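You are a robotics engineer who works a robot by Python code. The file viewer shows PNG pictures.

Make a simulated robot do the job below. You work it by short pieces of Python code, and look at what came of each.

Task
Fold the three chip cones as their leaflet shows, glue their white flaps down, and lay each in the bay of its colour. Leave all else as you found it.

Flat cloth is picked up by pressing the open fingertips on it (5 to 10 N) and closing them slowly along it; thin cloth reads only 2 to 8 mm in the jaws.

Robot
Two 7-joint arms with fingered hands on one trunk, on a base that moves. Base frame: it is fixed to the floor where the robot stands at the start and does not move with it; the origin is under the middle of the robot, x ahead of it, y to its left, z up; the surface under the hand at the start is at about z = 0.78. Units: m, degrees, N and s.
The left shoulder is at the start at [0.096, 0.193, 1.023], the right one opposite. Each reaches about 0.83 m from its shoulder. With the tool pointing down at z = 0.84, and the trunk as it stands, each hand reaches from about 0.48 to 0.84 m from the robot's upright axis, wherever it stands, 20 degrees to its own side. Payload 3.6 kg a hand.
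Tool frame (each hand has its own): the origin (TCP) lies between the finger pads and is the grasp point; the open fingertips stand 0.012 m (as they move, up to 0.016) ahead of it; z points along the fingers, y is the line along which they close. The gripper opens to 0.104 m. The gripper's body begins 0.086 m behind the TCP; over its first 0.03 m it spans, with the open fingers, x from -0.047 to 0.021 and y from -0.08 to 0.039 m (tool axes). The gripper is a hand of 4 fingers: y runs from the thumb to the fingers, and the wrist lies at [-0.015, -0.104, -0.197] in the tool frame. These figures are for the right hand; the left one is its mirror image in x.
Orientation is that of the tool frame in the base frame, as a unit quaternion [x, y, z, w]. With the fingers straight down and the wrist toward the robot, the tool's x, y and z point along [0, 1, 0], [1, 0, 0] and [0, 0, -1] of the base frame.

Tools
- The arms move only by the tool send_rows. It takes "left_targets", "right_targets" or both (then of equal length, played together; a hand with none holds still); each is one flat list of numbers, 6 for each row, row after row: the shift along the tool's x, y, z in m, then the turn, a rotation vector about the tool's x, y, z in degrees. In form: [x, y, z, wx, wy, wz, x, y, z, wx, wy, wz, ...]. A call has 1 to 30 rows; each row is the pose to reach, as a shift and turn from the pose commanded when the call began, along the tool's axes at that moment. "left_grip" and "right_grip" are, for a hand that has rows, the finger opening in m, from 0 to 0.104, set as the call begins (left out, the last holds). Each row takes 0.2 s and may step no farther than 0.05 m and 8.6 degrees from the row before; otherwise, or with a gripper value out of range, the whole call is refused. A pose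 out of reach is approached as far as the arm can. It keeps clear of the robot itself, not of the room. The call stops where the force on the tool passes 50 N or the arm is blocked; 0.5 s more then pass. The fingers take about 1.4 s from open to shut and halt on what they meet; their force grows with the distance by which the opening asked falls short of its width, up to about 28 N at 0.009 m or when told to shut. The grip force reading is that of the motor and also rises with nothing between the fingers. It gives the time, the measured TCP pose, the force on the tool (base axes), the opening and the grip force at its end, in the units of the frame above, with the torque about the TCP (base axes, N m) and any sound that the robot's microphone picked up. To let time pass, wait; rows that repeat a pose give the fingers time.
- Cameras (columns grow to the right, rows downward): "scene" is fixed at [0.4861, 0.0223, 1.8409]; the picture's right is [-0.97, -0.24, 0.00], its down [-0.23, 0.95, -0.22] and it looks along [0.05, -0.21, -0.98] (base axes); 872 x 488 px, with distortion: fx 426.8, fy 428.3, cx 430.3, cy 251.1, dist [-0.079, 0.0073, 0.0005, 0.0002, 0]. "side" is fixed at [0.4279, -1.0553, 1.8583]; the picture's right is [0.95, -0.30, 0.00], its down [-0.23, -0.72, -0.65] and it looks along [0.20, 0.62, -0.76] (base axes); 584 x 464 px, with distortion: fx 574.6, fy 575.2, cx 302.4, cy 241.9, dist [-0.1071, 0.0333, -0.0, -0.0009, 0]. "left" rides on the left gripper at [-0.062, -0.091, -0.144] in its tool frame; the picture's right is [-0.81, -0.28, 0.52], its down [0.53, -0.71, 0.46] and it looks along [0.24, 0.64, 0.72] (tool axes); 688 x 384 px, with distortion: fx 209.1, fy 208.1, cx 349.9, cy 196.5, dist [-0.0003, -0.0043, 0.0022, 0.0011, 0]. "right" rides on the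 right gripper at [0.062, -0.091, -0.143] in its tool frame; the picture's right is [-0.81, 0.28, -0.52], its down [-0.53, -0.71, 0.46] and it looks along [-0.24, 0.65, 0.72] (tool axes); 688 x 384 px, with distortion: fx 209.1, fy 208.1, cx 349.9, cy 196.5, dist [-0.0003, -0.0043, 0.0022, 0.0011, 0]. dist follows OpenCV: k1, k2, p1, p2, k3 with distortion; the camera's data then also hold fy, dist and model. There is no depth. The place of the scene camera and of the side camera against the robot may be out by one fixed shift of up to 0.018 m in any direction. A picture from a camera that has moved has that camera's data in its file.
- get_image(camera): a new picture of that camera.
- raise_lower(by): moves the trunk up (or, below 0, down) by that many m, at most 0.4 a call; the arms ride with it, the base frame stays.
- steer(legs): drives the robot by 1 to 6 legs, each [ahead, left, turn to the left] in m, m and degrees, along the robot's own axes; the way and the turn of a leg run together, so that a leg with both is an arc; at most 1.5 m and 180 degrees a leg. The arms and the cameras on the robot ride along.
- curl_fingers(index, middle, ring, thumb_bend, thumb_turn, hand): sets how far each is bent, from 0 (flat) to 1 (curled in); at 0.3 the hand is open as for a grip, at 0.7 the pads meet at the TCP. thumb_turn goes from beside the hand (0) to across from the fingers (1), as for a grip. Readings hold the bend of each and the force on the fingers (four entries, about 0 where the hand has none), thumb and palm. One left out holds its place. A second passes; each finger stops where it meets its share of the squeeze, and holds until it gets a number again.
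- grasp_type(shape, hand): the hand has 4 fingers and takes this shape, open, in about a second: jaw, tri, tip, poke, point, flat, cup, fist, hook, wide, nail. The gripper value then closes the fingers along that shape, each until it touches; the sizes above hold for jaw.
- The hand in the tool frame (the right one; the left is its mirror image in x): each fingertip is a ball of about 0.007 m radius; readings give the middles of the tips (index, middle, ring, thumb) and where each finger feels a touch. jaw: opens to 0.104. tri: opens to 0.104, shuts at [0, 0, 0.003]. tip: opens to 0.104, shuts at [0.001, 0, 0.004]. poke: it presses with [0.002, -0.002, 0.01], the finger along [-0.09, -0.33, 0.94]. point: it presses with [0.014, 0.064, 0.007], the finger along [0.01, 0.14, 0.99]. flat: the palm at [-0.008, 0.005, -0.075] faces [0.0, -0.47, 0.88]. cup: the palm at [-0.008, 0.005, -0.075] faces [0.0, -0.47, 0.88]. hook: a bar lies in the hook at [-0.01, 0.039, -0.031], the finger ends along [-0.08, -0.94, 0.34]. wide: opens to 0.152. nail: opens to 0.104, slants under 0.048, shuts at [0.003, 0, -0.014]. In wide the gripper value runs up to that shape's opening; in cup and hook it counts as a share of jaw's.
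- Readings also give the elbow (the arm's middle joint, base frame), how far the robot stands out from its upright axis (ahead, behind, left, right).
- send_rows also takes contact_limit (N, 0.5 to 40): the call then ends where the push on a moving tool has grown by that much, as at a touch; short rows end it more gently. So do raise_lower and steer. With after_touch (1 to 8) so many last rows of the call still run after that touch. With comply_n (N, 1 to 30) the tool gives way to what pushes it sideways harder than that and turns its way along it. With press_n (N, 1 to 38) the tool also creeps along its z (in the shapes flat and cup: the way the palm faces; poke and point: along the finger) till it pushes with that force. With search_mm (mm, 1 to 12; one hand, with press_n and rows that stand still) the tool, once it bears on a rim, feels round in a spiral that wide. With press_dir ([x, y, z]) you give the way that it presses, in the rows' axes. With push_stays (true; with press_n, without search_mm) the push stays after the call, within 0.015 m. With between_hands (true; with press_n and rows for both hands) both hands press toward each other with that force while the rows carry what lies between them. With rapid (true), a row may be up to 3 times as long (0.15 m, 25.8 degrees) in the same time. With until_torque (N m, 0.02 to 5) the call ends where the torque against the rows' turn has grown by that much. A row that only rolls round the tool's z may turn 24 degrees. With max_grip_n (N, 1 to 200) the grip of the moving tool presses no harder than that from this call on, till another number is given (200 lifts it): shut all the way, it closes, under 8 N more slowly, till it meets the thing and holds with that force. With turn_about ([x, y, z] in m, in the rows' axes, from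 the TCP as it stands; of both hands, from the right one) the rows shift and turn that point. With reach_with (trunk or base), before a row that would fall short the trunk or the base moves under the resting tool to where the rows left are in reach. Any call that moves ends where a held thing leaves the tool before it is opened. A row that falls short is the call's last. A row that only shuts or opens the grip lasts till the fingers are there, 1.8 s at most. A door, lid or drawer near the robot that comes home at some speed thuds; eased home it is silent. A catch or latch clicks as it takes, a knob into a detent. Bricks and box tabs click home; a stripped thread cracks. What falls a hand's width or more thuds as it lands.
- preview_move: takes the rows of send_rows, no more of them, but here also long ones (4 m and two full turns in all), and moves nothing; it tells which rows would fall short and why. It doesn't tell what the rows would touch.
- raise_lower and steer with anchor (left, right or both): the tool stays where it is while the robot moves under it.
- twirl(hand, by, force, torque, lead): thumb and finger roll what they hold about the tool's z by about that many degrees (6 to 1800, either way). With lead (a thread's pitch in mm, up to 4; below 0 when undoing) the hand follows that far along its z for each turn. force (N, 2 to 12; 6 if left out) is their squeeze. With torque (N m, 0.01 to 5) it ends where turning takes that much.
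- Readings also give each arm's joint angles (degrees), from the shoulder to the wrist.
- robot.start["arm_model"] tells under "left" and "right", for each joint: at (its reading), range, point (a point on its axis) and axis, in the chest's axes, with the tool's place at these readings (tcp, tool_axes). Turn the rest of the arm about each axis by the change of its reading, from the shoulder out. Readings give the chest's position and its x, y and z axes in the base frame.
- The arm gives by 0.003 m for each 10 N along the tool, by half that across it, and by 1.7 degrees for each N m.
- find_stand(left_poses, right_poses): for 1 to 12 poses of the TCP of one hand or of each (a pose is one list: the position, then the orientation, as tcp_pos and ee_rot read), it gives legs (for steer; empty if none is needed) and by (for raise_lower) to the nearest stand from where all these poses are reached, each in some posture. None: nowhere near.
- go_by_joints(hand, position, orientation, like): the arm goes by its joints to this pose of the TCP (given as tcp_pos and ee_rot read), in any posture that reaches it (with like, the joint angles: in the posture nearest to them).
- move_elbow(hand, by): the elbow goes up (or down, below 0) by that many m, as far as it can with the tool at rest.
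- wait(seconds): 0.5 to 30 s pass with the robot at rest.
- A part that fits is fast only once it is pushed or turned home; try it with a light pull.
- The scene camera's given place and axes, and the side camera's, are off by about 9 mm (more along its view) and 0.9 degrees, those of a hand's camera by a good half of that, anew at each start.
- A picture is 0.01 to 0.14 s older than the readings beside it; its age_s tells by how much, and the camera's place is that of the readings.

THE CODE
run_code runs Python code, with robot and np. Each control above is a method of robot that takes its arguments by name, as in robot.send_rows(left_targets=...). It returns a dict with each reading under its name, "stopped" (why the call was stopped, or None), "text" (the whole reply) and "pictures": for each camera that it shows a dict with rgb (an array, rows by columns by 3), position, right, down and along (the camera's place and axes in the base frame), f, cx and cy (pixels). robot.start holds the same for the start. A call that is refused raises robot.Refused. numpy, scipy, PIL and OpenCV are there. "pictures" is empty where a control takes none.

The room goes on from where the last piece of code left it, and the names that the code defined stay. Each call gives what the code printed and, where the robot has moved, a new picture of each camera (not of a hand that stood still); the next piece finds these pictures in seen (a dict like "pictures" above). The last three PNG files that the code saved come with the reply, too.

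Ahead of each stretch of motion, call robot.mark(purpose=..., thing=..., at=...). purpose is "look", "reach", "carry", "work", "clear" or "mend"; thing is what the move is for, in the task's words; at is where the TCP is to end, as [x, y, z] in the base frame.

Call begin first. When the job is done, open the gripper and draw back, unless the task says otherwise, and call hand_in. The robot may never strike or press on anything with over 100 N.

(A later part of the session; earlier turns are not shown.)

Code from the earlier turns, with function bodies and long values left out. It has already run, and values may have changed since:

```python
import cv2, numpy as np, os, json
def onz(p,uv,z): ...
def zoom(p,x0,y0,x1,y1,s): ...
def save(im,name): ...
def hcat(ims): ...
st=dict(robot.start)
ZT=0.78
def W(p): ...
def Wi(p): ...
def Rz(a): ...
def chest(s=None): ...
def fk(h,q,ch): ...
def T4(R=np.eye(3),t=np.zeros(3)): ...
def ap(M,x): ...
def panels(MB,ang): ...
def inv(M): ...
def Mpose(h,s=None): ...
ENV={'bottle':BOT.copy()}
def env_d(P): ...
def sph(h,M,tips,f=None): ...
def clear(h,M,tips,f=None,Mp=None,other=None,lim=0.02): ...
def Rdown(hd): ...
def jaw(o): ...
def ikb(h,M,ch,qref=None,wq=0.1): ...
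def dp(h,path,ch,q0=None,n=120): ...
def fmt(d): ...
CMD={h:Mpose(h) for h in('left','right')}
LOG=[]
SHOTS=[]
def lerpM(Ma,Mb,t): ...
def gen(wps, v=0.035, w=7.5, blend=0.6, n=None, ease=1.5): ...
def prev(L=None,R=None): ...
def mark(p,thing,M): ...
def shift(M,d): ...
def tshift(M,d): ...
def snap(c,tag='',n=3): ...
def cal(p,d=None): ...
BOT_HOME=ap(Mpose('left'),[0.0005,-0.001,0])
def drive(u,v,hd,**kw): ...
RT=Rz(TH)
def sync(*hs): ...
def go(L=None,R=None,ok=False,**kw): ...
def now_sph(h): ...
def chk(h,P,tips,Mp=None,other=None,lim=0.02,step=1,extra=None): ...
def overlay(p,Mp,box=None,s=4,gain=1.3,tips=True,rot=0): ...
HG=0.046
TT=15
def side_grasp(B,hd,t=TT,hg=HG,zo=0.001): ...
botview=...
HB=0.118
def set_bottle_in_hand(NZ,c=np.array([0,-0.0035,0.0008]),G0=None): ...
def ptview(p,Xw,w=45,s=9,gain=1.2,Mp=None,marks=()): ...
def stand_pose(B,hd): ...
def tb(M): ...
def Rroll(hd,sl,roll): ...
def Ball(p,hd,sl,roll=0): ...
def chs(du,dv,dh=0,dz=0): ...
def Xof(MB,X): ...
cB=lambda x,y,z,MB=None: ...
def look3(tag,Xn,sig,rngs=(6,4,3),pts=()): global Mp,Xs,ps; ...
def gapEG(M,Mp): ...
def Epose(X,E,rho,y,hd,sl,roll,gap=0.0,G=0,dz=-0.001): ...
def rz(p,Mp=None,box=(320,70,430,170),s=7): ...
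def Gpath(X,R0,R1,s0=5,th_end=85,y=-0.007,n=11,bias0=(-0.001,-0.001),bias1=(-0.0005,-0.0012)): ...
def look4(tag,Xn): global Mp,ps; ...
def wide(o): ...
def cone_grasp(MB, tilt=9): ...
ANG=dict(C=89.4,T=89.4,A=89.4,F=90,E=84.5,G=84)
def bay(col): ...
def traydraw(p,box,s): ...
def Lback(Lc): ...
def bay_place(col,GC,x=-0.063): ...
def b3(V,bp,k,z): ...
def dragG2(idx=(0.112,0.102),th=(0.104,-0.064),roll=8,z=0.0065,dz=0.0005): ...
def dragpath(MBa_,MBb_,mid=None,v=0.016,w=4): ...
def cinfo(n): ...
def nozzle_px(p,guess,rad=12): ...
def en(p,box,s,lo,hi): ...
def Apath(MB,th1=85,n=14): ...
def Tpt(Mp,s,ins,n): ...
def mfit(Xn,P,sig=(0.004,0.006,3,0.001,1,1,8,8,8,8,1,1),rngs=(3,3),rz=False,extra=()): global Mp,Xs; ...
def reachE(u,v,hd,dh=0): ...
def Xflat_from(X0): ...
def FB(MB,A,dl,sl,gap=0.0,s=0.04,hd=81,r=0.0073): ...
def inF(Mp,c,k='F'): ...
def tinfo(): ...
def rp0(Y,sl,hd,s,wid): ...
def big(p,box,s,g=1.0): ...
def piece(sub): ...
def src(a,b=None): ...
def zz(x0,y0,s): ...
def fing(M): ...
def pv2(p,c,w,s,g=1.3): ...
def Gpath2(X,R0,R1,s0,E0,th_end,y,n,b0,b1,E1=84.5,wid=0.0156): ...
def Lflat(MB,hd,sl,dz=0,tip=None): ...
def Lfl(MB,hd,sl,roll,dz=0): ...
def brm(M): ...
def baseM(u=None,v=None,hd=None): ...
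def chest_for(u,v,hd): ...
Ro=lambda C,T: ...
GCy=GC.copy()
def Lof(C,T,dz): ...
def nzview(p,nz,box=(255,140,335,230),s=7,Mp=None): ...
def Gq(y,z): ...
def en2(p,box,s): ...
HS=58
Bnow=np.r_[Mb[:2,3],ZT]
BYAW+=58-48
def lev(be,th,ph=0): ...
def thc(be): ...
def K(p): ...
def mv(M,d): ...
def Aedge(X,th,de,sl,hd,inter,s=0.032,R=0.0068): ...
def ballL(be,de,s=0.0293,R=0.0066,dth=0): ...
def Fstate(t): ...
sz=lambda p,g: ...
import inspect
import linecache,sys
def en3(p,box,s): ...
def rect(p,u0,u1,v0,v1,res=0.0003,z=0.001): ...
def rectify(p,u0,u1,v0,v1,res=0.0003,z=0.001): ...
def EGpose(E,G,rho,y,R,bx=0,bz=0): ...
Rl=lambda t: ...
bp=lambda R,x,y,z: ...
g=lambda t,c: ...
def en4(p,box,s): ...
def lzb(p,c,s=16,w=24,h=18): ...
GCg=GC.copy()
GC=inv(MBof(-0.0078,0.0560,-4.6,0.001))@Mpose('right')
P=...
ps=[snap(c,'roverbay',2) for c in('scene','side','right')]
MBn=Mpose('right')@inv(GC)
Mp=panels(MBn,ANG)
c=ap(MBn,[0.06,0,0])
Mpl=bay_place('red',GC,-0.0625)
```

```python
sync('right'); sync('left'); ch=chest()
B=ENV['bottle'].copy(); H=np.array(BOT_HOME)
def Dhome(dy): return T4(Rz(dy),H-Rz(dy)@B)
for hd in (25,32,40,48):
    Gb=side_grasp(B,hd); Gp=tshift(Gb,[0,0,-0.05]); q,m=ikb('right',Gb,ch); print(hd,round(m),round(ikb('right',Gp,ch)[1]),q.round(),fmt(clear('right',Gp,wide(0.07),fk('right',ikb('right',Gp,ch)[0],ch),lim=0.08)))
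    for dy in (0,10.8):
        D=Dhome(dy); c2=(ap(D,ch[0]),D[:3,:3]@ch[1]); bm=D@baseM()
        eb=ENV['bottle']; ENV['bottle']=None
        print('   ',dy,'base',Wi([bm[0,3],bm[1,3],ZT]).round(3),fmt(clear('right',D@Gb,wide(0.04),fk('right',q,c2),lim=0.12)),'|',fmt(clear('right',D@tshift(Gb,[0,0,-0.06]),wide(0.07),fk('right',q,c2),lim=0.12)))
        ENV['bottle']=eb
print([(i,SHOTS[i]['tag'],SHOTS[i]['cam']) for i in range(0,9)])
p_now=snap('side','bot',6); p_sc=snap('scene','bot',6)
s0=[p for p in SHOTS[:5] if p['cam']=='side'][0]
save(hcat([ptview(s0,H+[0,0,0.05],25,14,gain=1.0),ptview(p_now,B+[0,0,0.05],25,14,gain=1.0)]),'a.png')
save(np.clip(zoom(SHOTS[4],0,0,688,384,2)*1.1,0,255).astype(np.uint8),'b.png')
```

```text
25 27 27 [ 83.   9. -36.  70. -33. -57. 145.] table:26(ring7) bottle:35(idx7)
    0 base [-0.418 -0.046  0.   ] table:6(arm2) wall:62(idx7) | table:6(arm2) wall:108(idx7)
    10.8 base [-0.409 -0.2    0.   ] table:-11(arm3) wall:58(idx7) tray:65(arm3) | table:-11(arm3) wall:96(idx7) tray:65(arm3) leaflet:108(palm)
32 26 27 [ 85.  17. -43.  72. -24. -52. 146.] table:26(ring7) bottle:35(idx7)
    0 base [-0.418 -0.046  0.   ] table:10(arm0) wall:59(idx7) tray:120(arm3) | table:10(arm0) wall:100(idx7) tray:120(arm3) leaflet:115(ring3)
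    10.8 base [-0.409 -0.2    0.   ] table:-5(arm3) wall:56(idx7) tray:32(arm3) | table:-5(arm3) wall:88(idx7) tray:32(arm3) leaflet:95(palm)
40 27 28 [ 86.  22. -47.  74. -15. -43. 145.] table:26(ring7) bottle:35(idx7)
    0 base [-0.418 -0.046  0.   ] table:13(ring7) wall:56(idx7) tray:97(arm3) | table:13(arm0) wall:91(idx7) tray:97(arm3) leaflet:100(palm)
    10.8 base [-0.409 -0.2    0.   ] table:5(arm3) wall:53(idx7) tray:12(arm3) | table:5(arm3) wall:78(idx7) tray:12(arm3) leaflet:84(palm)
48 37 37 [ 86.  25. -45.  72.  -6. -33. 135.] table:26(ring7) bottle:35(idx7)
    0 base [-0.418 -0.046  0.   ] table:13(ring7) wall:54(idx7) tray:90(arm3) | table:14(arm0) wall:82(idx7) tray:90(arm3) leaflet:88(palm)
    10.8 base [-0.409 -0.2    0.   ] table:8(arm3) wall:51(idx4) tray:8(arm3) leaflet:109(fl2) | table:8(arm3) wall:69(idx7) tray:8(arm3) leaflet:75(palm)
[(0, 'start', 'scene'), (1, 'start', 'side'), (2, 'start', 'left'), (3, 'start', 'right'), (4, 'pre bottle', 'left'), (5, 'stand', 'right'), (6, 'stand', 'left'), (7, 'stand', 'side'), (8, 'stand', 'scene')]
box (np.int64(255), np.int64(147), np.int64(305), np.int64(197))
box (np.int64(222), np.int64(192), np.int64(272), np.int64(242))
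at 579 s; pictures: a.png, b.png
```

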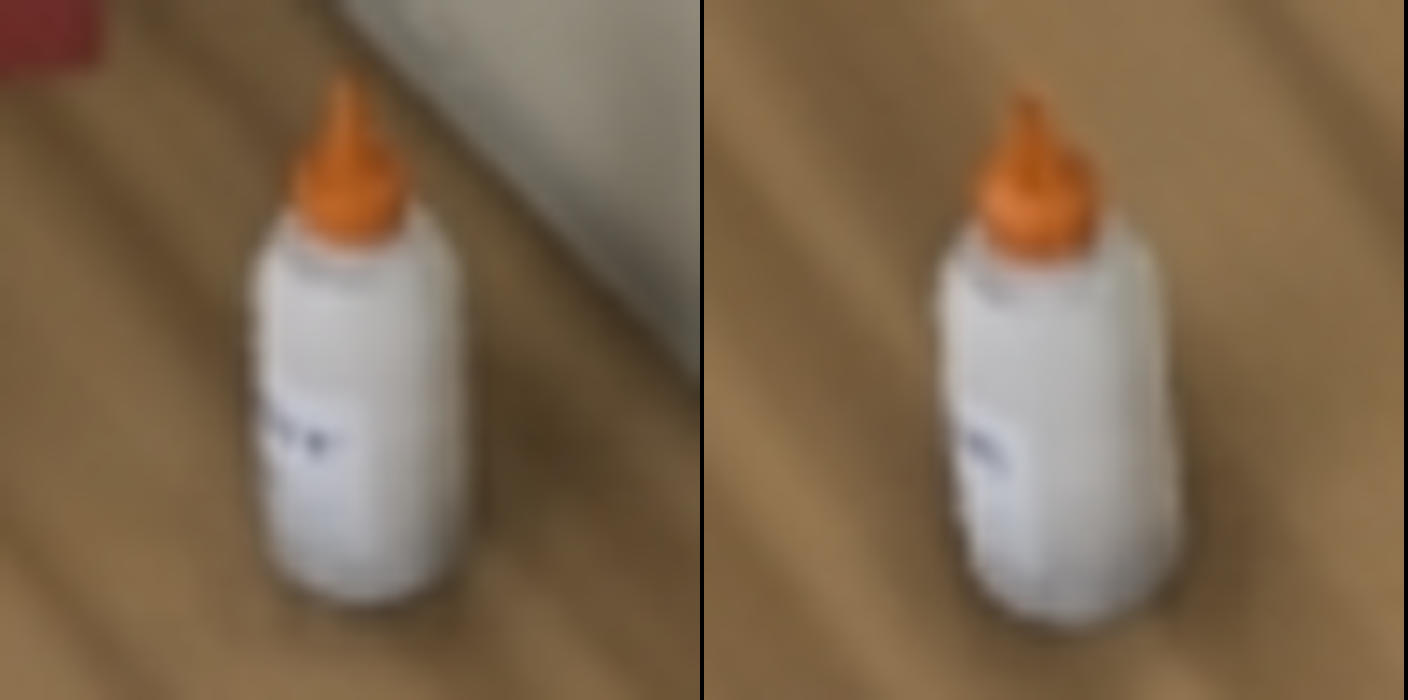

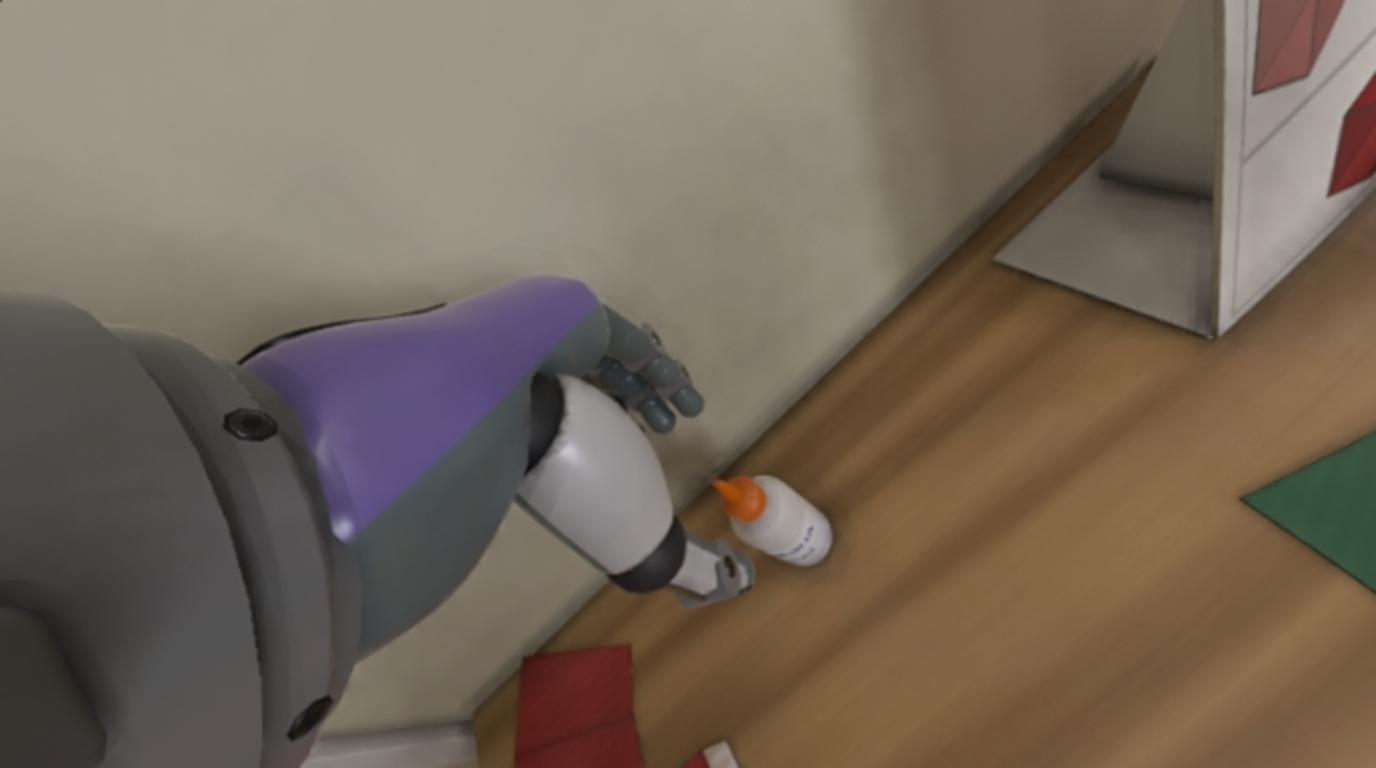

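```python
print(TT,HG,HB,LOG[171]['right_elbow'],st['right_elbow'])
def top_grasp(B,hd,z=0.058):
    R=Rdown(hd); return T4(R,B+[0,0,z]-R@np.array([-0.0025,0,0]))
print((RT.T@CMD['right'][:3,:3]).round(2))
for hd in (-10,5,20,35,50):
    Gb=top_grasp(B,hd); q,m=ikb('right',Gb,ch); print(hd,round(m),round(ikb('right',shift(Gb,[0,0,0.07]),ch)[1]))
    for S in ((-0.40,-0.12,7.2),(-0.36,-0.12,7.2),(-0.36,-0.06,7.2),(-0.36,-0.12,15)):
        c2=chest_for(*S); Gh=top_grasp(H,hd+13); q,m=ikb('right',Gh,c2)
        eb=ENV['bottle']; ENV['bottle']=None
        print('    ',S,'pick',round(ikb('right',Gb,c2)[1]),round(ikb('right',shift(Gb,[0,0,0.07]),c2)[1]),'home',round(m),round(ikb('right',shift(Gh,[0,0,0.07]),c2)[1]),fmt(clear('right',Gh,jaw(0.06),fk('right',q,c2) if q is not None else None,lim=0.1)))
        ENV['bottle']=eb
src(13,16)
```

```text
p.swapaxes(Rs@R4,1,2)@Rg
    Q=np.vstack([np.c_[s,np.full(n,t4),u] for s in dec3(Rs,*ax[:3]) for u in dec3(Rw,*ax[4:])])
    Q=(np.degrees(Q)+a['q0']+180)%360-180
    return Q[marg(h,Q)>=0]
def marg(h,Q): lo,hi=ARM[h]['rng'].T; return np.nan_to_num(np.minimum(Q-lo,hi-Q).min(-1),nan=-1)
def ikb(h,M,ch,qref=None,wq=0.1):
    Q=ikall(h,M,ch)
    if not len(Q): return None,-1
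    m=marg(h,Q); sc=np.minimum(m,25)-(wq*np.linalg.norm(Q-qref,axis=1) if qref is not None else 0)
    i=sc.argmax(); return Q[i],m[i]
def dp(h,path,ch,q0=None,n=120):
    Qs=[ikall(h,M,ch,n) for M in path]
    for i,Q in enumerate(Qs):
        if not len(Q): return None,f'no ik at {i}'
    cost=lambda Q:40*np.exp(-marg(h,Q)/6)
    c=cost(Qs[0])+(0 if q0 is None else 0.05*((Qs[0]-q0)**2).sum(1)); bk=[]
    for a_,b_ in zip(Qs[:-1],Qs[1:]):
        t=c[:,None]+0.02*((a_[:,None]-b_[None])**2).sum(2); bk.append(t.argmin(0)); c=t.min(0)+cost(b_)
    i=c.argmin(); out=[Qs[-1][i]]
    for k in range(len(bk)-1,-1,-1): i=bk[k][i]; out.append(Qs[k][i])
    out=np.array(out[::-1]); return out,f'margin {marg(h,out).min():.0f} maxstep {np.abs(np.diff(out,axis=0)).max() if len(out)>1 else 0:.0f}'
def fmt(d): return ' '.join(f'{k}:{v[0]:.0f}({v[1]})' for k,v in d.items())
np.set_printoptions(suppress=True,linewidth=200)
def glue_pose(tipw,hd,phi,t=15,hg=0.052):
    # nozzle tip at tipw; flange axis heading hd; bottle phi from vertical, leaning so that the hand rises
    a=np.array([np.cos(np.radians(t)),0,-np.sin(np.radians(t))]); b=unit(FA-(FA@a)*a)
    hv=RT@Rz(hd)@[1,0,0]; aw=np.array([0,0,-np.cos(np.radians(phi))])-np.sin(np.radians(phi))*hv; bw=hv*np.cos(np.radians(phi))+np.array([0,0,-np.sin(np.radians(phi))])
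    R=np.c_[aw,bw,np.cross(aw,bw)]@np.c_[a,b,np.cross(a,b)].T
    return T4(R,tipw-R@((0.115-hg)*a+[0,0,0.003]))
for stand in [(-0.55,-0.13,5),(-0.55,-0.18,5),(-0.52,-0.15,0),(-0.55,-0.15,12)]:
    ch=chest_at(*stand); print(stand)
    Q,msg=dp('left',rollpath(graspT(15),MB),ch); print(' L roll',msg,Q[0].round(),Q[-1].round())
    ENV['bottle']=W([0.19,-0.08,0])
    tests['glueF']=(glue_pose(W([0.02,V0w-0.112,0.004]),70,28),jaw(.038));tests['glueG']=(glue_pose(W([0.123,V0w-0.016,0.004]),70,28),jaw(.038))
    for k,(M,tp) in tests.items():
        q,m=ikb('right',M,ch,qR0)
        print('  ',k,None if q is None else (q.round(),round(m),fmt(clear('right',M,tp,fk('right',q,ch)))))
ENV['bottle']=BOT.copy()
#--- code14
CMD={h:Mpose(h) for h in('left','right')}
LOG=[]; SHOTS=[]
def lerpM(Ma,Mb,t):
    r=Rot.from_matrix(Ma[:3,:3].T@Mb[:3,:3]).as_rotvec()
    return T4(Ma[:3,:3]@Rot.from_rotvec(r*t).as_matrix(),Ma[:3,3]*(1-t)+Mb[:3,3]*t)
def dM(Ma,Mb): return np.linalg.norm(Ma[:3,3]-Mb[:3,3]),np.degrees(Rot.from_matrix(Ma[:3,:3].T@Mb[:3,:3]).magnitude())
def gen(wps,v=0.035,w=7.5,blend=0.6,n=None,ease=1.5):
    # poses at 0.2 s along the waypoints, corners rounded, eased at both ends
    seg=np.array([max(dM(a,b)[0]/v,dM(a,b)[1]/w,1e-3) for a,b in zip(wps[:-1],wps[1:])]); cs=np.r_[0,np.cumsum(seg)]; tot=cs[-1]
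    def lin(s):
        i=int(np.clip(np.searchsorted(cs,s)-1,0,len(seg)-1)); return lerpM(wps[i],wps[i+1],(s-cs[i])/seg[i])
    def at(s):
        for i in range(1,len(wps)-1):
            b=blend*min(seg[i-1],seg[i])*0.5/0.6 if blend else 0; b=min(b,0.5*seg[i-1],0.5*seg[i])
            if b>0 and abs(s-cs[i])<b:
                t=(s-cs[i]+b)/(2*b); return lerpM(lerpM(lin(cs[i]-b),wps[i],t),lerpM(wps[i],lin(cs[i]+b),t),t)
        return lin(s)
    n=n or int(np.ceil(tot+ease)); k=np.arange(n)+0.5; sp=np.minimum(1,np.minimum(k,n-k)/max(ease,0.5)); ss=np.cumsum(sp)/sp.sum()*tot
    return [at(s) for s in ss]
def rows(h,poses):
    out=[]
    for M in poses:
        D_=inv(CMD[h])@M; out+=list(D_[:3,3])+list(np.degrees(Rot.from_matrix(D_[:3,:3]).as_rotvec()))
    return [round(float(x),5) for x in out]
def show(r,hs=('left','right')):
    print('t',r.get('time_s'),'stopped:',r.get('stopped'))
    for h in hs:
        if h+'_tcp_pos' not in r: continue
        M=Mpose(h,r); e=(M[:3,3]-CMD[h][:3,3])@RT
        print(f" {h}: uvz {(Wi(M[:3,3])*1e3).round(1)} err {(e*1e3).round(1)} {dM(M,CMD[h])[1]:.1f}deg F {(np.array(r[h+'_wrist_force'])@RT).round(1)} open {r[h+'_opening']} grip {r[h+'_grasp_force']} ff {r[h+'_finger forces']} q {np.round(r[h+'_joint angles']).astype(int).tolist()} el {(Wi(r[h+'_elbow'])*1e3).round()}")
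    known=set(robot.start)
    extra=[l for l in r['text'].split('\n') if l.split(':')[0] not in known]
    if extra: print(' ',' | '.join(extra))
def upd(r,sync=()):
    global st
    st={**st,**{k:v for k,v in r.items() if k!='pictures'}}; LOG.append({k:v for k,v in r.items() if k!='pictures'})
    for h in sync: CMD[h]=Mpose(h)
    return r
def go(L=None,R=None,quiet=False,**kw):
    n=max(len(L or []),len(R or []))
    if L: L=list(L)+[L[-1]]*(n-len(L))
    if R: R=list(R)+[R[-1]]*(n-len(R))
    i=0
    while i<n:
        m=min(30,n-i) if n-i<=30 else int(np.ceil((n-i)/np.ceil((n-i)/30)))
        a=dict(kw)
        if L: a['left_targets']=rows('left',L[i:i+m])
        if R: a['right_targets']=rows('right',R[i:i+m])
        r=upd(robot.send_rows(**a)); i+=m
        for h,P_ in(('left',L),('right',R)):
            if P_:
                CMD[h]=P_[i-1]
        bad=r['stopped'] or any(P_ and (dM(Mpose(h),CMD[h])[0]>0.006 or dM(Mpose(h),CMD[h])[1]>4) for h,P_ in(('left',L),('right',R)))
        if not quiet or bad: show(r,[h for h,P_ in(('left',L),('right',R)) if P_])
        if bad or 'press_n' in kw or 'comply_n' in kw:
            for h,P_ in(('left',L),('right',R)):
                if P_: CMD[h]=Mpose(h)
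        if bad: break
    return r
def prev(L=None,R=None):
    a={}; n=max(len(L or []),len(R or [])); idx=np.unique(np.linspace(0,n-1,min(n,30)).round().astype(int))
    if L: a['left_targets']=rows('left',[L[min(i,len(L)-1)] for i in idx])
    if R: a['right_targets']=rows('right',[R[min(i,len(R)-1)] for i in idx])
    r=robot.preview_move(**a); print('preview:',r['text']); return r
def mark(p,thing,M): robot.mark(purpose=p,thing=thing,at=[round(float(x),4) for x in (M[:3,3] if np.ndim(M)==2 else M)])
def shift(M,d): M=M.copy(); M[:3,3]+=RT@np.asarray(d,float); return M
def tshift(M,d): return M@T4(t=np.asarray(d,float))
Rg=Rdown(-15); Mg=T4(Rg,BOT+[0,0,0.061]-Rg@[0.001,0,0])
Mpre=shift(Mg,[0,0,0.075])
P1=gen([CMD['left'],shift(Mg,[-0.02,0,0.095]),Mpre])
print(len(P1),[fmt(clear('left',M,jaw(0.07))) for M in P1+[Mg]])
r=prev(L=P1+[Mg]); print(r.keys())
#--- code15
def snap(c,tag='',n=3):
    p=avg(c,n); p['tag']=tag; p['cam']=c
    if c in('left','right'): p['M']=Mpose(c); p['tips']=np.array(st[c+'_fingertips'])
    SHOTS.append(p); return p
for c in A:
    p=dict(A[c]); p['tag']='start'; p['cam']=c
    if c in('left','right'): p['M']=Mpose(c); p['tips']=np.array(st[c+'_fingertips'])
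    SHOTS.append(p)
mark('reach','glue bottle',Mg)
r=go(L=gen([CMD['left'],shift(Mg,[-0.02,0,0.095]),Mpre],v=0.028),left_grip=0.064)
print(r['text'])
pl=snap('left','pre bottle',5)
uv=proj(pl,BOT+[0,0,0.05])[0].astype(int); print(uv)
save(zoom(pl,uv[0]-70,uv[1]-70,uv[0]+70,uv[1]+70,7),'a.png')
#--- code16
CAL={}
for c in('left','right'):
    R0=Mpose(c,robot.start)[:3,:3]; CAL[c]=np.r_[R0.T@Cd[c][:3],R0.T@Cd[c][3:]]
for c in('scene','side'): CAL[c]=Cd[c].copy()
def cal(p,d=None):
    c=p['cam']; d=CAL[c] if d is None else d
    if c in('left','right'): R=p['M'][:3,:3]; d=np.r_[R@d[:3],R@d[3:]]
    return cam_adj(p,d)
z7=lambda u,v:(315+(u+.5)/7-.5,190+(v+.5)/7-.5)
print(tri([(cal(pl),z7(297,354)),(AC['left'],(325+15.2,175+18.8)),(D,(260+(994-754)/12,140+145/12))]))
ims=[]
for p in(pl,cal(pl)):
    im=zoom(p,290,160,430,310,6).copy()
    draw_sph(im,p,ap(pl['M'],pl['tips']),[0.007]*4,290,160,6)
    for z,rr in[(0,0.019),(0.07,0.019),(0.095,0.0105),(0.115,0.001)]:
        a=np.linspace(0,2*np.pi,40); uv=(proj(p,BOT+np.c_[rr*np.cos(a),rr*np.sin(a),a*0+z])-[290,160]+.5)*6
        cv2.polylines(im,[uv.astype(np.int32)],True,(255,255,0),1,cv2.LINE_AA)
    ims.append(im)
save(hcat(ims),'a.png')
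at 579 s; pictures: none, as the robot has not moved
```

```python
print(TT,HG,HB,Wi(LOG[171]['right_elbow']),Wi(st['right_elbow']))
def top_grasp(B,hd,z=0.060):
    R=Rdown(hd); return T4(R,B+[0,0,z]-R@np.array([-0.002,0,0]))
for hd in (-10,10,30,50):
    Gb=top_grasp(B,hd); q,m=ikb('right',Gb,ch); print(hd,round(m),round(ikb('right',shift(Gb,[0,0,0.07]),ch)[1]))
    for S in ((-0.40,-0.12,7.2),(-0.36,-0.12,7.2),(-0.36,-0.03,7.2),(-0.33,-0.08,7.2),(-0.36,-0.12,20)):
        c2=chest_for(*S); Gh=top_grasp(H,hd+13); q,m=ikb('right',Gh,c2)
        eb=ENV['bottle']; ENV['bottle']=None
        print('    ',S,'pick',round(ikb('right',Gb,c2)[1]),round(ikb('right',shift(Gb,[0,0,0.07]),c2)[1]),'home',round(m),round(ikb('right',shift(Gh,[0,0,0.07]),c2)[1]),fmt(clear('right',Gh,jaw(0.06),fk('right',q,c2) if q is not None else None,lim=0.1)))
        ENV['bottle']=eb
for i in range(0,9): l=LOG[i]; print(l['time_s'],l['left_opening'],l['left_grasp_force'],l['left_finger forces'],tb(Mpose('left',l)))
```

```text
15 0.046 0.118 [-0.2288 -0.3341  0.0159] [-0.2158 -0.5191  0.2443]
-10 -1 -1
     (-0.4, -0.12, 7.2) pick 26 27 home -1 -1 table:49(mid7) wall:25(mid3)
     (-0.36, -0.12, 7.2) pick 25 27 home 29 28 table:49(mid7) wall:25(mid3)
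     (-0.36, -0.03, 7.2) pick 25 25 home 38 35 table:49(mid7) wall:25(mid3)
     (-0.33, -0.08, 7.2) pick 27 25 home 34 31 table:49(mid7) wall:25(mid3)
     (-0.36, -0.12, 20) pick 26 24 home 33 29 table:49(mid7) wall:25(mid3)
10 -1 -1
     (-0.4, -0.12, 7.2) pick 30 27 home -1 -1 table:49(mid7) wall:19(ring4)
     (-0.36, -0.12, 7.2) pick 27 26 home 32 31 table:49(mid7) wall:19(ring4) leaflet:97(arm0)
     (-0.36, -0.03, 7.2) pick 30 27 home 45 41 table:49(mid7) wall:19(ring4)
     (-0.33, -0.08, 7.2) pick 26 27 home 42 39 table:49(mid7) wall:19(ring4) tray:98(arm3) leaflet:85(arm0)
     (-0.36, -0.12, 20) pick 25 26 home 41 37 table:49(mid7) wall:19(ring4) tray:93(arm3) leaflet:82(arm0)
30 -1 -1
     (-0.4, -0.12, 7.2) pick 39 36 home -1 -1 table:49(mid7) wall:20(ring3) leaflet:91(wrist)
     (-0.36, -0.12, 7.2) pick 37 35 home 30 27 table:49(mid7) wall:20(ring3) leaflet:74(arm0)
     (-0.36, -0.03, 7.2) pick 37 35 home 44 40 table:49(mid7) wall:20(ring3) leaflet:79(arm0)
     (-0.33, -0.08, 7.2) pick 29 32 home 44 42 table:49(mid7) wall:20(ring3) leaflet:60(arm0)
     (-0.36, -0.12, 20) pick 28 30 home 45 41 table:49(mid7) wall:20(ring3) tray:96(arm3) leaflet:57(arm0)
50 -1 -1
     (-0.4, -0.12, 7.2) pick 42 40 home -1 -1 table:49(mid7) wall:27(ring3) leaflet:73(wrist)
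     (-0.36, -0.12, 7.2) pick 42 39 home -1 -1 table:49(mid7) wall:27(ring3) leaflet:73(wrist)
     (-0.36, -0.03, 7.2) pick 40 37 home -1 -1 table:49(mid7) wall:27(ring3) leaflet:73(wrist)
     (-0.33, -0.08, 7.2) pick 36 38 home 39 36 table:49(mid7) wall:27(ring3) leaflet:43(arm0)
     (-0.36, -0.12, 20) pick 34 36 home 42 38 table:49(mid7) wall:27(ring3) leaflet:39(arm0)
1.8 0.0664 0.0 [0.0, 0.0, 0.0, 0.1, 0.0, 0.0] [399.4 -69.3 135.6]
3.4 0.0664 0.1 [0.0, 0.1, 0.0, 0.0, 0.0, 0.0] [399.3 -73.8  57.8]
5.5 0.0287 6.4 [3.7, 2.3, 0.0, 0.1, 6.1, 0.1] [399.  -74.   57.8]
7.7 0.0281 6.2 [3.6, 2.3, 0.0, 0.0, 5.8, 0.1] [375.  114.  155.4]
10.6 0.0285 6.1 [4.4, 2.3, 0.0, 0.0, 6.7, 0.0] [ 35.3 144.5 154.6]
14.4 0.0285 5.7 [4.4, 2.3, 0.0, 0.0, 6.6, 0.1] [ 34.6 142.9 155.6]
16.0 0.0285 6.2 [4.5, 2.3, 0.1, 0.0, 6.5, 0.1] [ 34.2 143.  155.6]
20.7 0.0292 6.1 [4.6, 2.2, 0.0, 0.0, 6.4, 0.0] [ 34.4 142.9 155.7]
32.9 0.0292 5.8 [4.5, 2.2, 0.0, 0.1, 6.5, 0.1] [ 34.6 143.1 155.4]
at 579 s; pictures: none, as the robot has not moved
```

```python
S3=(-0.36,-0.08,7.2); D13=baseM(*S3)@inv(baseM()); c3=chest_for(*S3)
HB0=-6; Gb=top_grasp(B,HB0); Gh=top_grasp(H,HB0+13)
Mtr=inv(D13)@shift(Gb,[-0.005,0,0.098]); print(tb(Mtr))
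Rc=CMD['right']; Mup=shift(Rc,[0,0,0.052])
P1=[Rc,Rc]+gen([Rc,Mup],v=0.016,n=4)
P2=gen([Mup,shift(lerpM(Mup,Mtr,0.25),[0,0,0.022]),Mtr],v=0.032,ease=2)
Mpr=panels(bay('red')@T4(t=[-0.0627,0.0014,0.005]),ANG)
ops=[max(0.064,0.121-0.015*(i+1)) for i in range(len(P2))]
Q=chk('right',P2,[wide(o) for o in ops],Mp=Mpr,other=now_sph('left'),lim=0.08)
rp=prev(R=P1+P2)
w={}
for h,Sx in (('left',now_sph('left')),('right',sph('right',Mtr,wide(0.064),fk('right',Q[-1],chest())))):
    for t in np.linspace(0,1,12):
        for k,d in env_d(ap(lerpM(np.eye(4),D13,t),Sx[0])).items(): w[h,k]=min(w.get((h,k),9),float((d-Sx[1]).min()))
print({k:round(v*1e3) for k,v in w.items()})
Qd,msg=dp('right',gen([D13@Mtr,Gb,shift(Gb,[0,0,0.03]),shift(Gh,[0,0,0.03]),Gh,shift(Gh,[0,0,0.09])],v=0.02),c3,q0=Q[-1]); print(msg,Qd[0].round(),Qd[-1].round())
print(wide(0.064).round(4),wide(0.03).round(4))
```

```text
[  29.1 -227.5  158. ]
right 11 rows margin 27 maxstep 6 (array([134.,  51., -86.,  64.,  75., -75.,  29.]), array([143.,  46., -89., 107.,  69., -88.,  74.]))
    tray:29(mid7@0) C:42(th8@0) T:39(th8@0) A:45(ring7@0) F:47(ring7@0) E:39(mid7@0) G:39(mid7@0)
preview: every row is in reach
right fingertips at the last pose, as now bent (base frame): [[0.458, -0.195, 0.935], [0.459, -0.213, 0.933], [0.463, -0.229, 0.937], [0.332, -0.222, 0.938]]
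{('left', 'table'): 28, ('left', 'wall'): 299, ('left', 'tray'): 562, ('left', 'leaflet'): 540, ('left', 'bottle'): 374, ('right', 'table'): 147, ('right', 'wall'): 183, ('right', 'tray'): 160, ('right', 'leaflet'): 96, ('right', 'bottle'): 33}
margin 27 maxstep 8 [142.  46. -89. 108.  68. -88.  74.] [133.  14. -77.  49.  63. -74.  35.]
[[ 0.006   0.039   0.0034]
 [-0.011   0.039   0.004 ]
 [-0.0276  0.04    0.    ]
 [ 0.     -0.04    0.0024]] [[ 0.006   0.022   0.0037]
 [-0.011   0.022   0.004 ]
 [-0.0273  0.023   0.    ]
 [ 0.     -0.023   0.0027]]
at 579 s; pictures: scene, side
```

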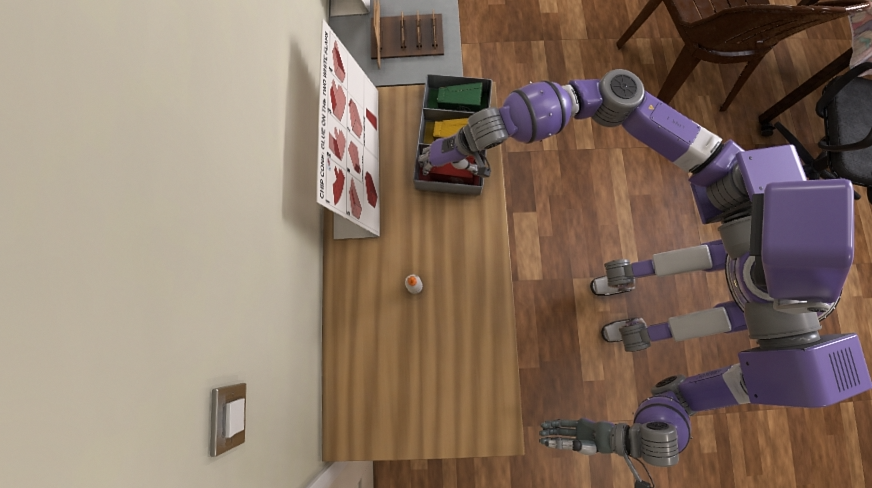

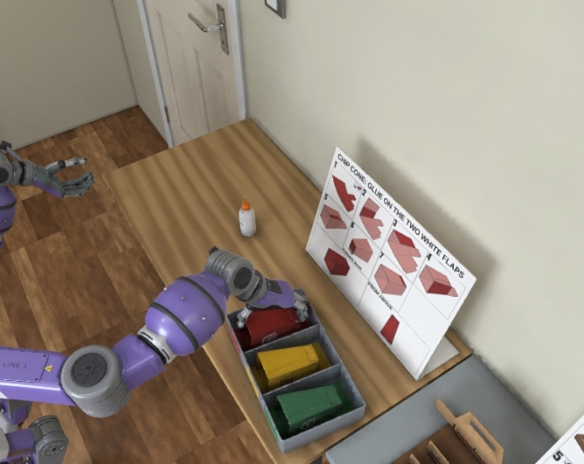

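```python
L0=CMD['left'].copy(); L1=shift(L0,[-0.01,0,0.04]); PL2=gen([L0,L1],n=len(P2))
QL=chk('left',PL2,jaw(0.08),lim=0.08)
Sx=sph('left',L1,jaw(0.08),fk('left',QL[-1],chest())); w={}
for t in np.linspace(0,1,12):
    for k,d in env_d(ap(lerpM(np.eye(4),D13,t),Sx[0])).items(): w[k]=min(w.get(k,9),float((d-Sx[1]).min()))
print({k:round(v*1e3) for k,v in w.items()}); assert min(w.values())>0.04
rp=prev(L=PL2,R=P2); assert 'every row' in rp['text']
mark('clear','red chip cone',Mup)
r=go(R=P1,right_grip=0.121,max_grip_n=200)
pg=snap('right','rbay',2)
mark('reach','glue bottle',Gb)
r=go(L=PL2,R=P2,right_grip=0.064,left_grip=0.08)
ps=[snap(c,'rbay',3) for c in('scene','side','right')]; c=ap(bay('yellow'),[0,0,0.03])
save(hcat([ptview(ps[0],c,70,6),ptview(ps[1],c,90,5)]),'a.png'); save(np.clip(zoom(pg,100,100,500,384,4)*1.3,0,255).astype(np.uint8),'b.png')
```

```text
left 11 rows margin 5 maxstep 3 (array([  55.,    2.,   18.,  132.,   20., -101.,  164.]), array([  61.,    4.,   19.,  135.,   21., -110.,  166.]))
    table:43(idx7@0)
{'table': 57, 'wall': 310, 'tray': 550, 'leaflet': 543, 'bottle': 377}
preview: every row is in reach
left fingertips at the last pose, as now bent (base frame): [[0.214, 0.182, 0.875], [0.217, 0.165, 0.875], [0.217, 0.149, 0.875], [0.214, 0.176, 0.924]]
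right fingertips at the last pose, as now bent (base frame): [[0.458, -0.195, 0.935], [0.459, -0.213, 0.933], [0.463, -0.229, 0.937], [0.332, -0.222, 0.938]]
t 580.8 stopped: None
 right: uvz [ 145.1 -446.1  104.6] err [-0.4  0.8 -1. ] 0.0deg F [-0.2 -0.5  0.9] open 0.1226 grip 0.0 ff [0.0, 0.1, 0.0, 0.1, 0.0, 0.0] q [133, 51, -85, 62, 75, -75, 28] el [-207. -513.  262.]
  right joints allow a turn about the tool's z of: [70.0, -50.0]
t 583.6 stopped: None
 left: uvz [-49.8 194.1 120.3] err [-0.4  1.2  0. ] 0.0deg F [ 0.1 -0.8  0.2] open 0.0818 grip 0.1 ff [0.0, 0.0, 0.1, 0.0, 0.1, 0.1] q [58, 11, 16, 136, 26, -106, 173] el [-371.  146.  -32.]
 right: uvz [  29.  -229.2  155.4] err [-0.1 -1.7 -2.6] 0.3deg F [ 0.6  0.4 -0.5] open 0.0653 grip 0.0 ff [0.0, 0.0, 0.0, 0.0, 0.1, 0.1] q [140, 46, -85, 108, 67, -91, 73] el [-193. -489.  292.]
  left joints allow a turn about the tool's z of: [280.0, -10.0] | right joints allow a turn about the tool's z of: [120.0, -150.0]
box (np.int64(384), np.int64(63), np.int64(524), np.int64(203))
box (np.int64(200), np.int64(275), np.int64(380), np.int64(455))
at 584 s; pictures: scene, right, left, side, a.png, b.png
```

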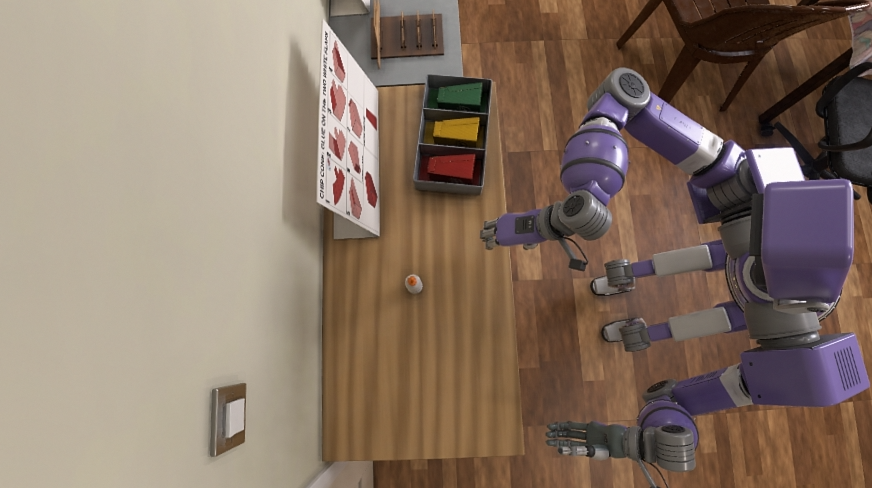

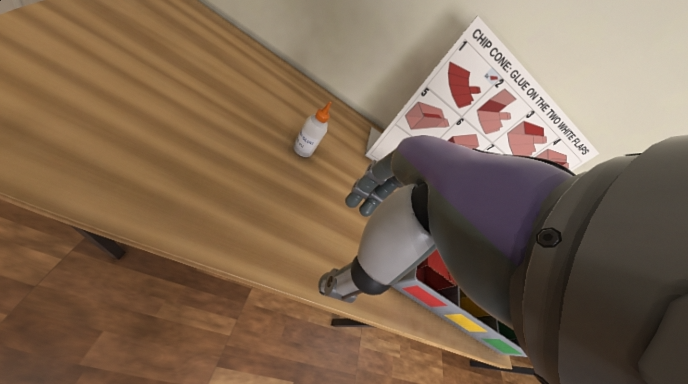

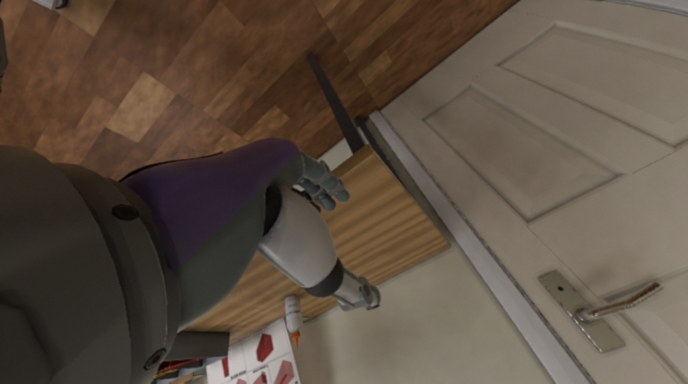

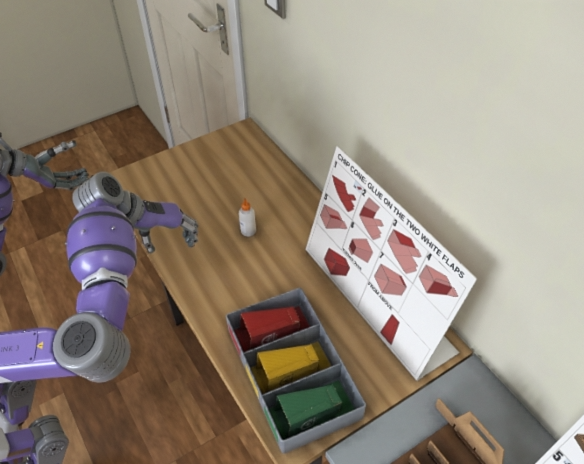

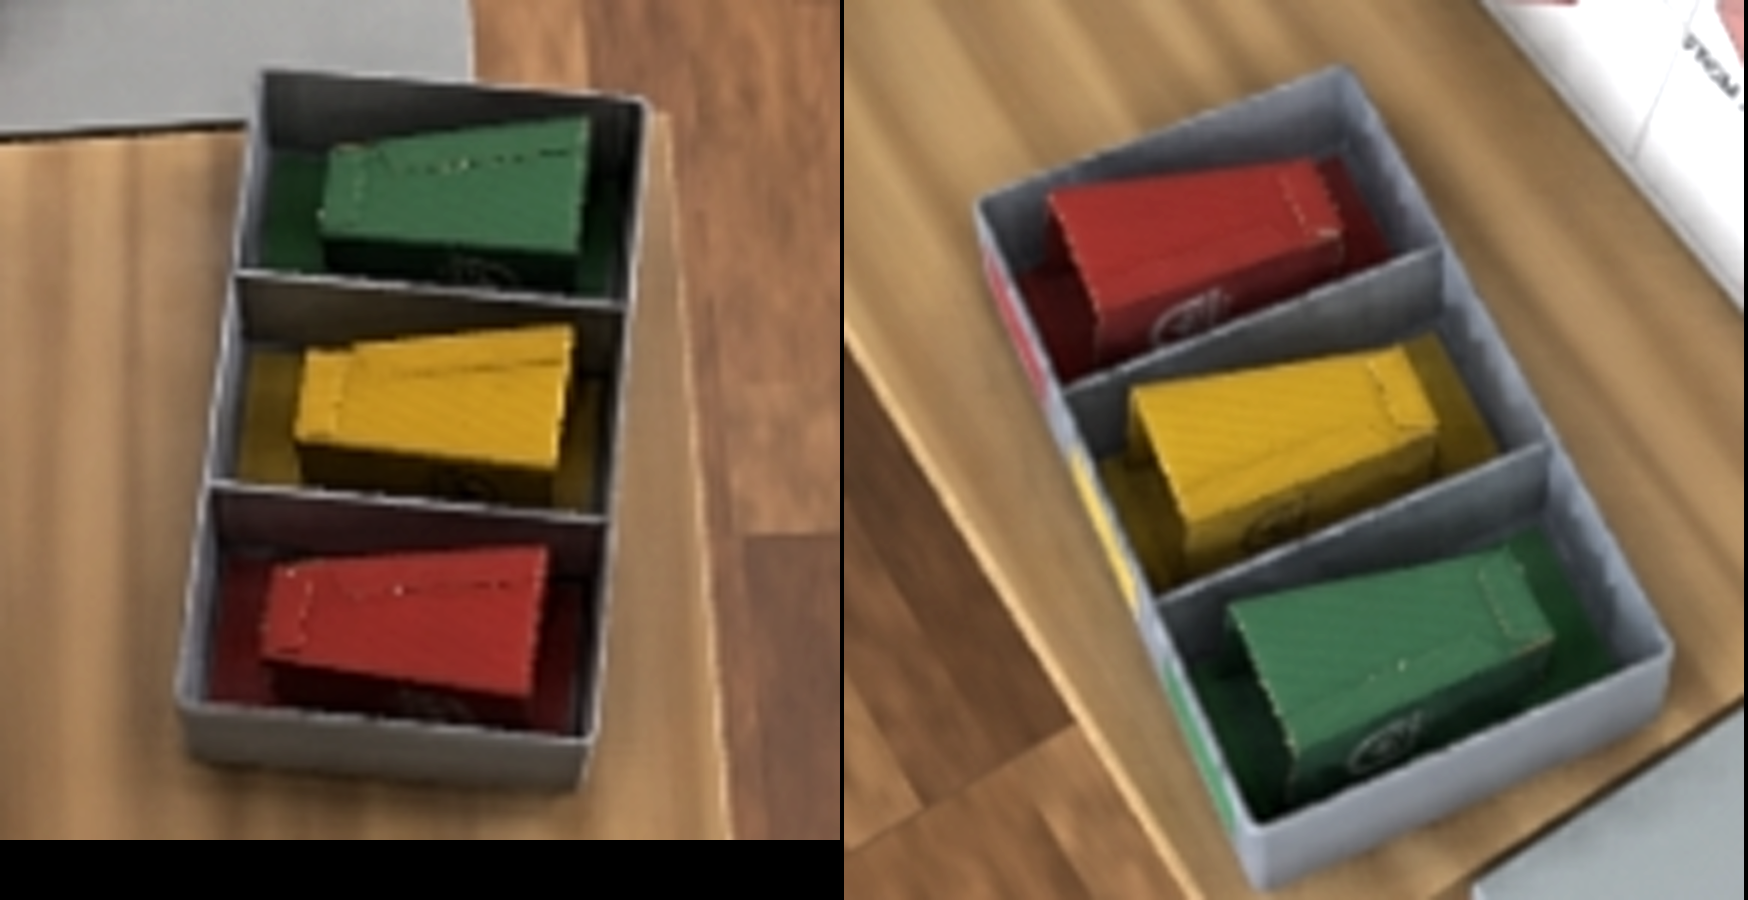

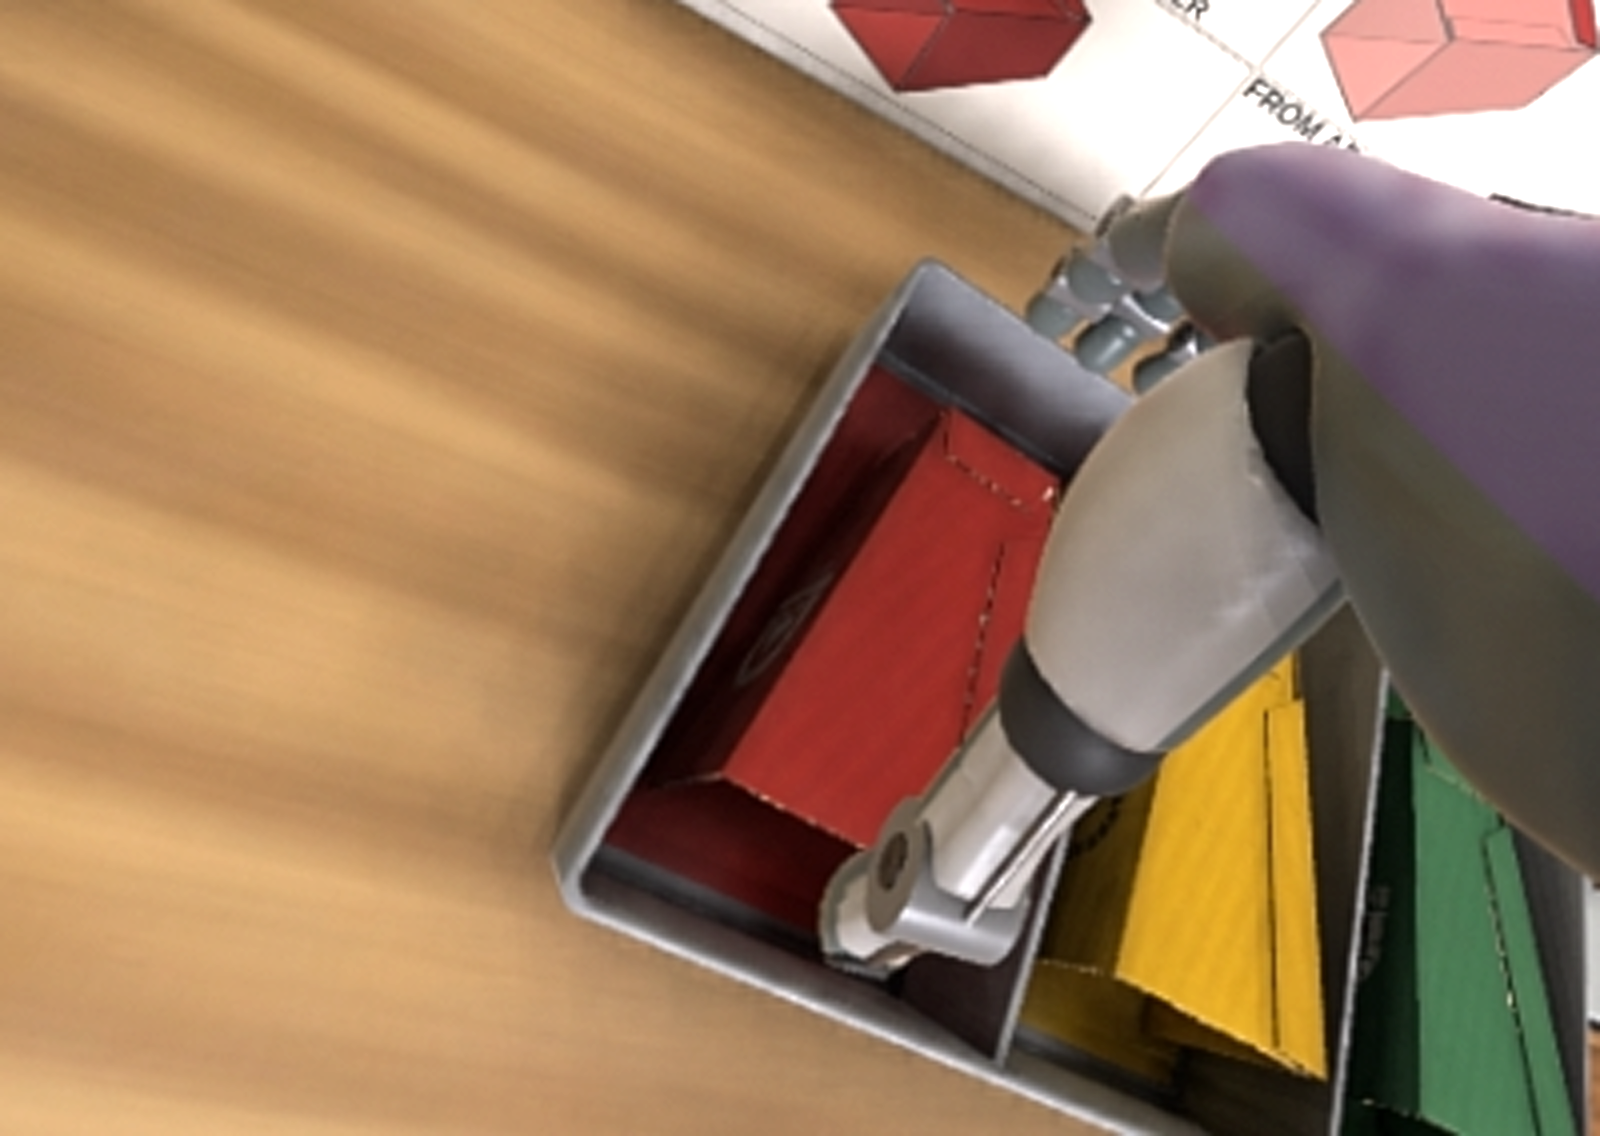

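```python
pc=cal(ps[2])
for nm,uv in dict(leg1=(122,254),leg2=(333,323),leg3=(470,364)).items():
    print(nm,Wi(np.ravel(onz(pc,np.array([uv],float),0.0))).round(3))
pc=cal(ps[0])
for nm,uv in dict(lfoot=(602,332),rfoot=(591,286)).items():
    print(nm,[Wi(np.ravel(onz(pc,np.array([uv],float),z))).round(3).tolist() for z in(0.05,0.12)])
print(st['stands out'])
save(hcat([botview(ps[0],T4(t=B),s=7,w=36),botview(ps[1],T4(t=B),s=7,w=36),botview(ps[2],T4(t=B),s=7,w=36)]),'a.png')
```

```text
leg1 [ 0.09  0.2  -0.78]
leg2 [ 0.086 -0.704 -0.78 ]
leg3 [ 0.098 -1.75  -0.78 ]
lfoot [[-0.488, -0.035, -0.73], [-0.462, -0.035, -0.66]]
rfoot [[-0.462, -0.228, -0.73], [-0.437, -0.22, -0.66]]
[0.652, 0.292, 0.371, 0.461]
at 584 s; pictures: a.png
```

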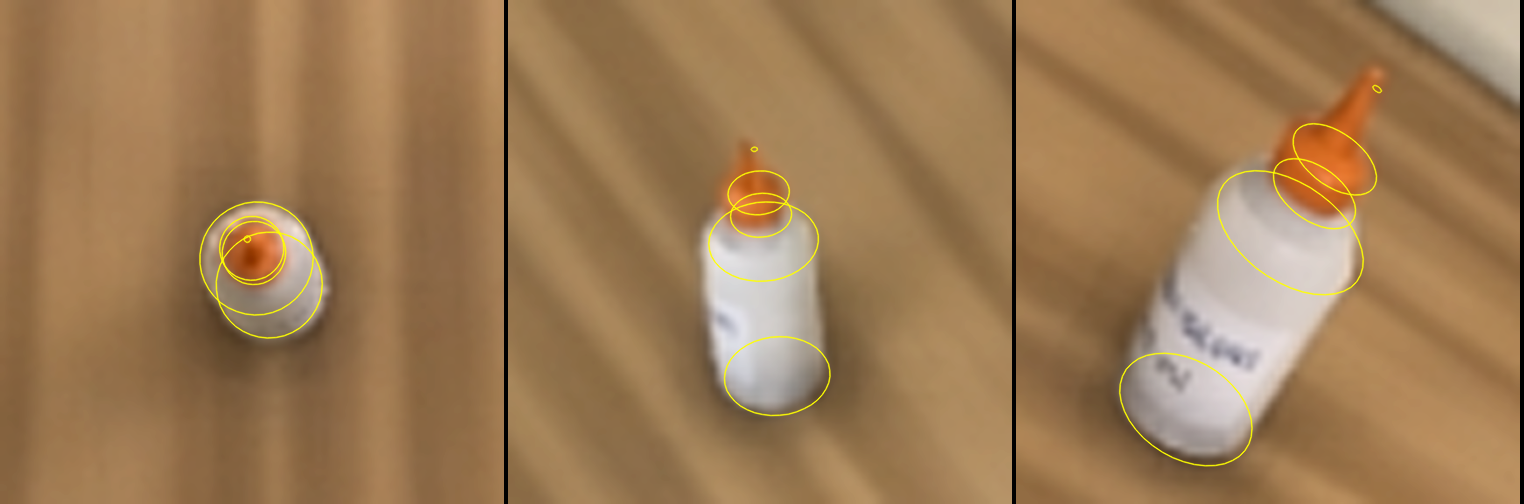

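```python
mark('reach','glue bottle',Gb)
r=drive(*S3)
ps=[snap(c,'botend',3) for c in('scene','side','right')]
B=W([0.2442,-0.167,0])
save(hcat([botview(ps[1],T4(t=B),s=7,w=45),botview(ps[2],T4(t=B),s=7,w=45)]),'a.png'); print(st['right_fingertips'])
```

```text
base [-0.362 -0.081  0.   ] 7.199999999999999
t 585.6 stopped: None
 left: uvz [161.7 255.2 119. ] err [0. 0. 0.] 0.0deg F [ 0.6  0.4 -0.3] open 0.0818 grip 0.0 ff [0.0, 0.0, 0.0, 0.0, 0.0, 0.0] q [58, 11, 16, 136, 26, -107, 173] el [-160.  210.  -34.]
 right: uvz [ 240.  -166.9  155.2] err [0. 0. 0.] 0.0deg F [ 1.   0.6 -1. ] open 0.0653 grip 0.1 ff [0.0, 0.1, 0.1, 0.1, 0.0, 0.0] q [140, 46, -85, 108, 67, -91, 73] el [  18. -427.  296.]
[[0.0058, 0.0388, 0.0038], [-0.0114, 0.0394, 0.004], [-0.0278, 0.0397, 0.0004], [0.0005, -0.0399, 0.003]]
at 586 s; pictures: scene, right, left, side, a.png
```

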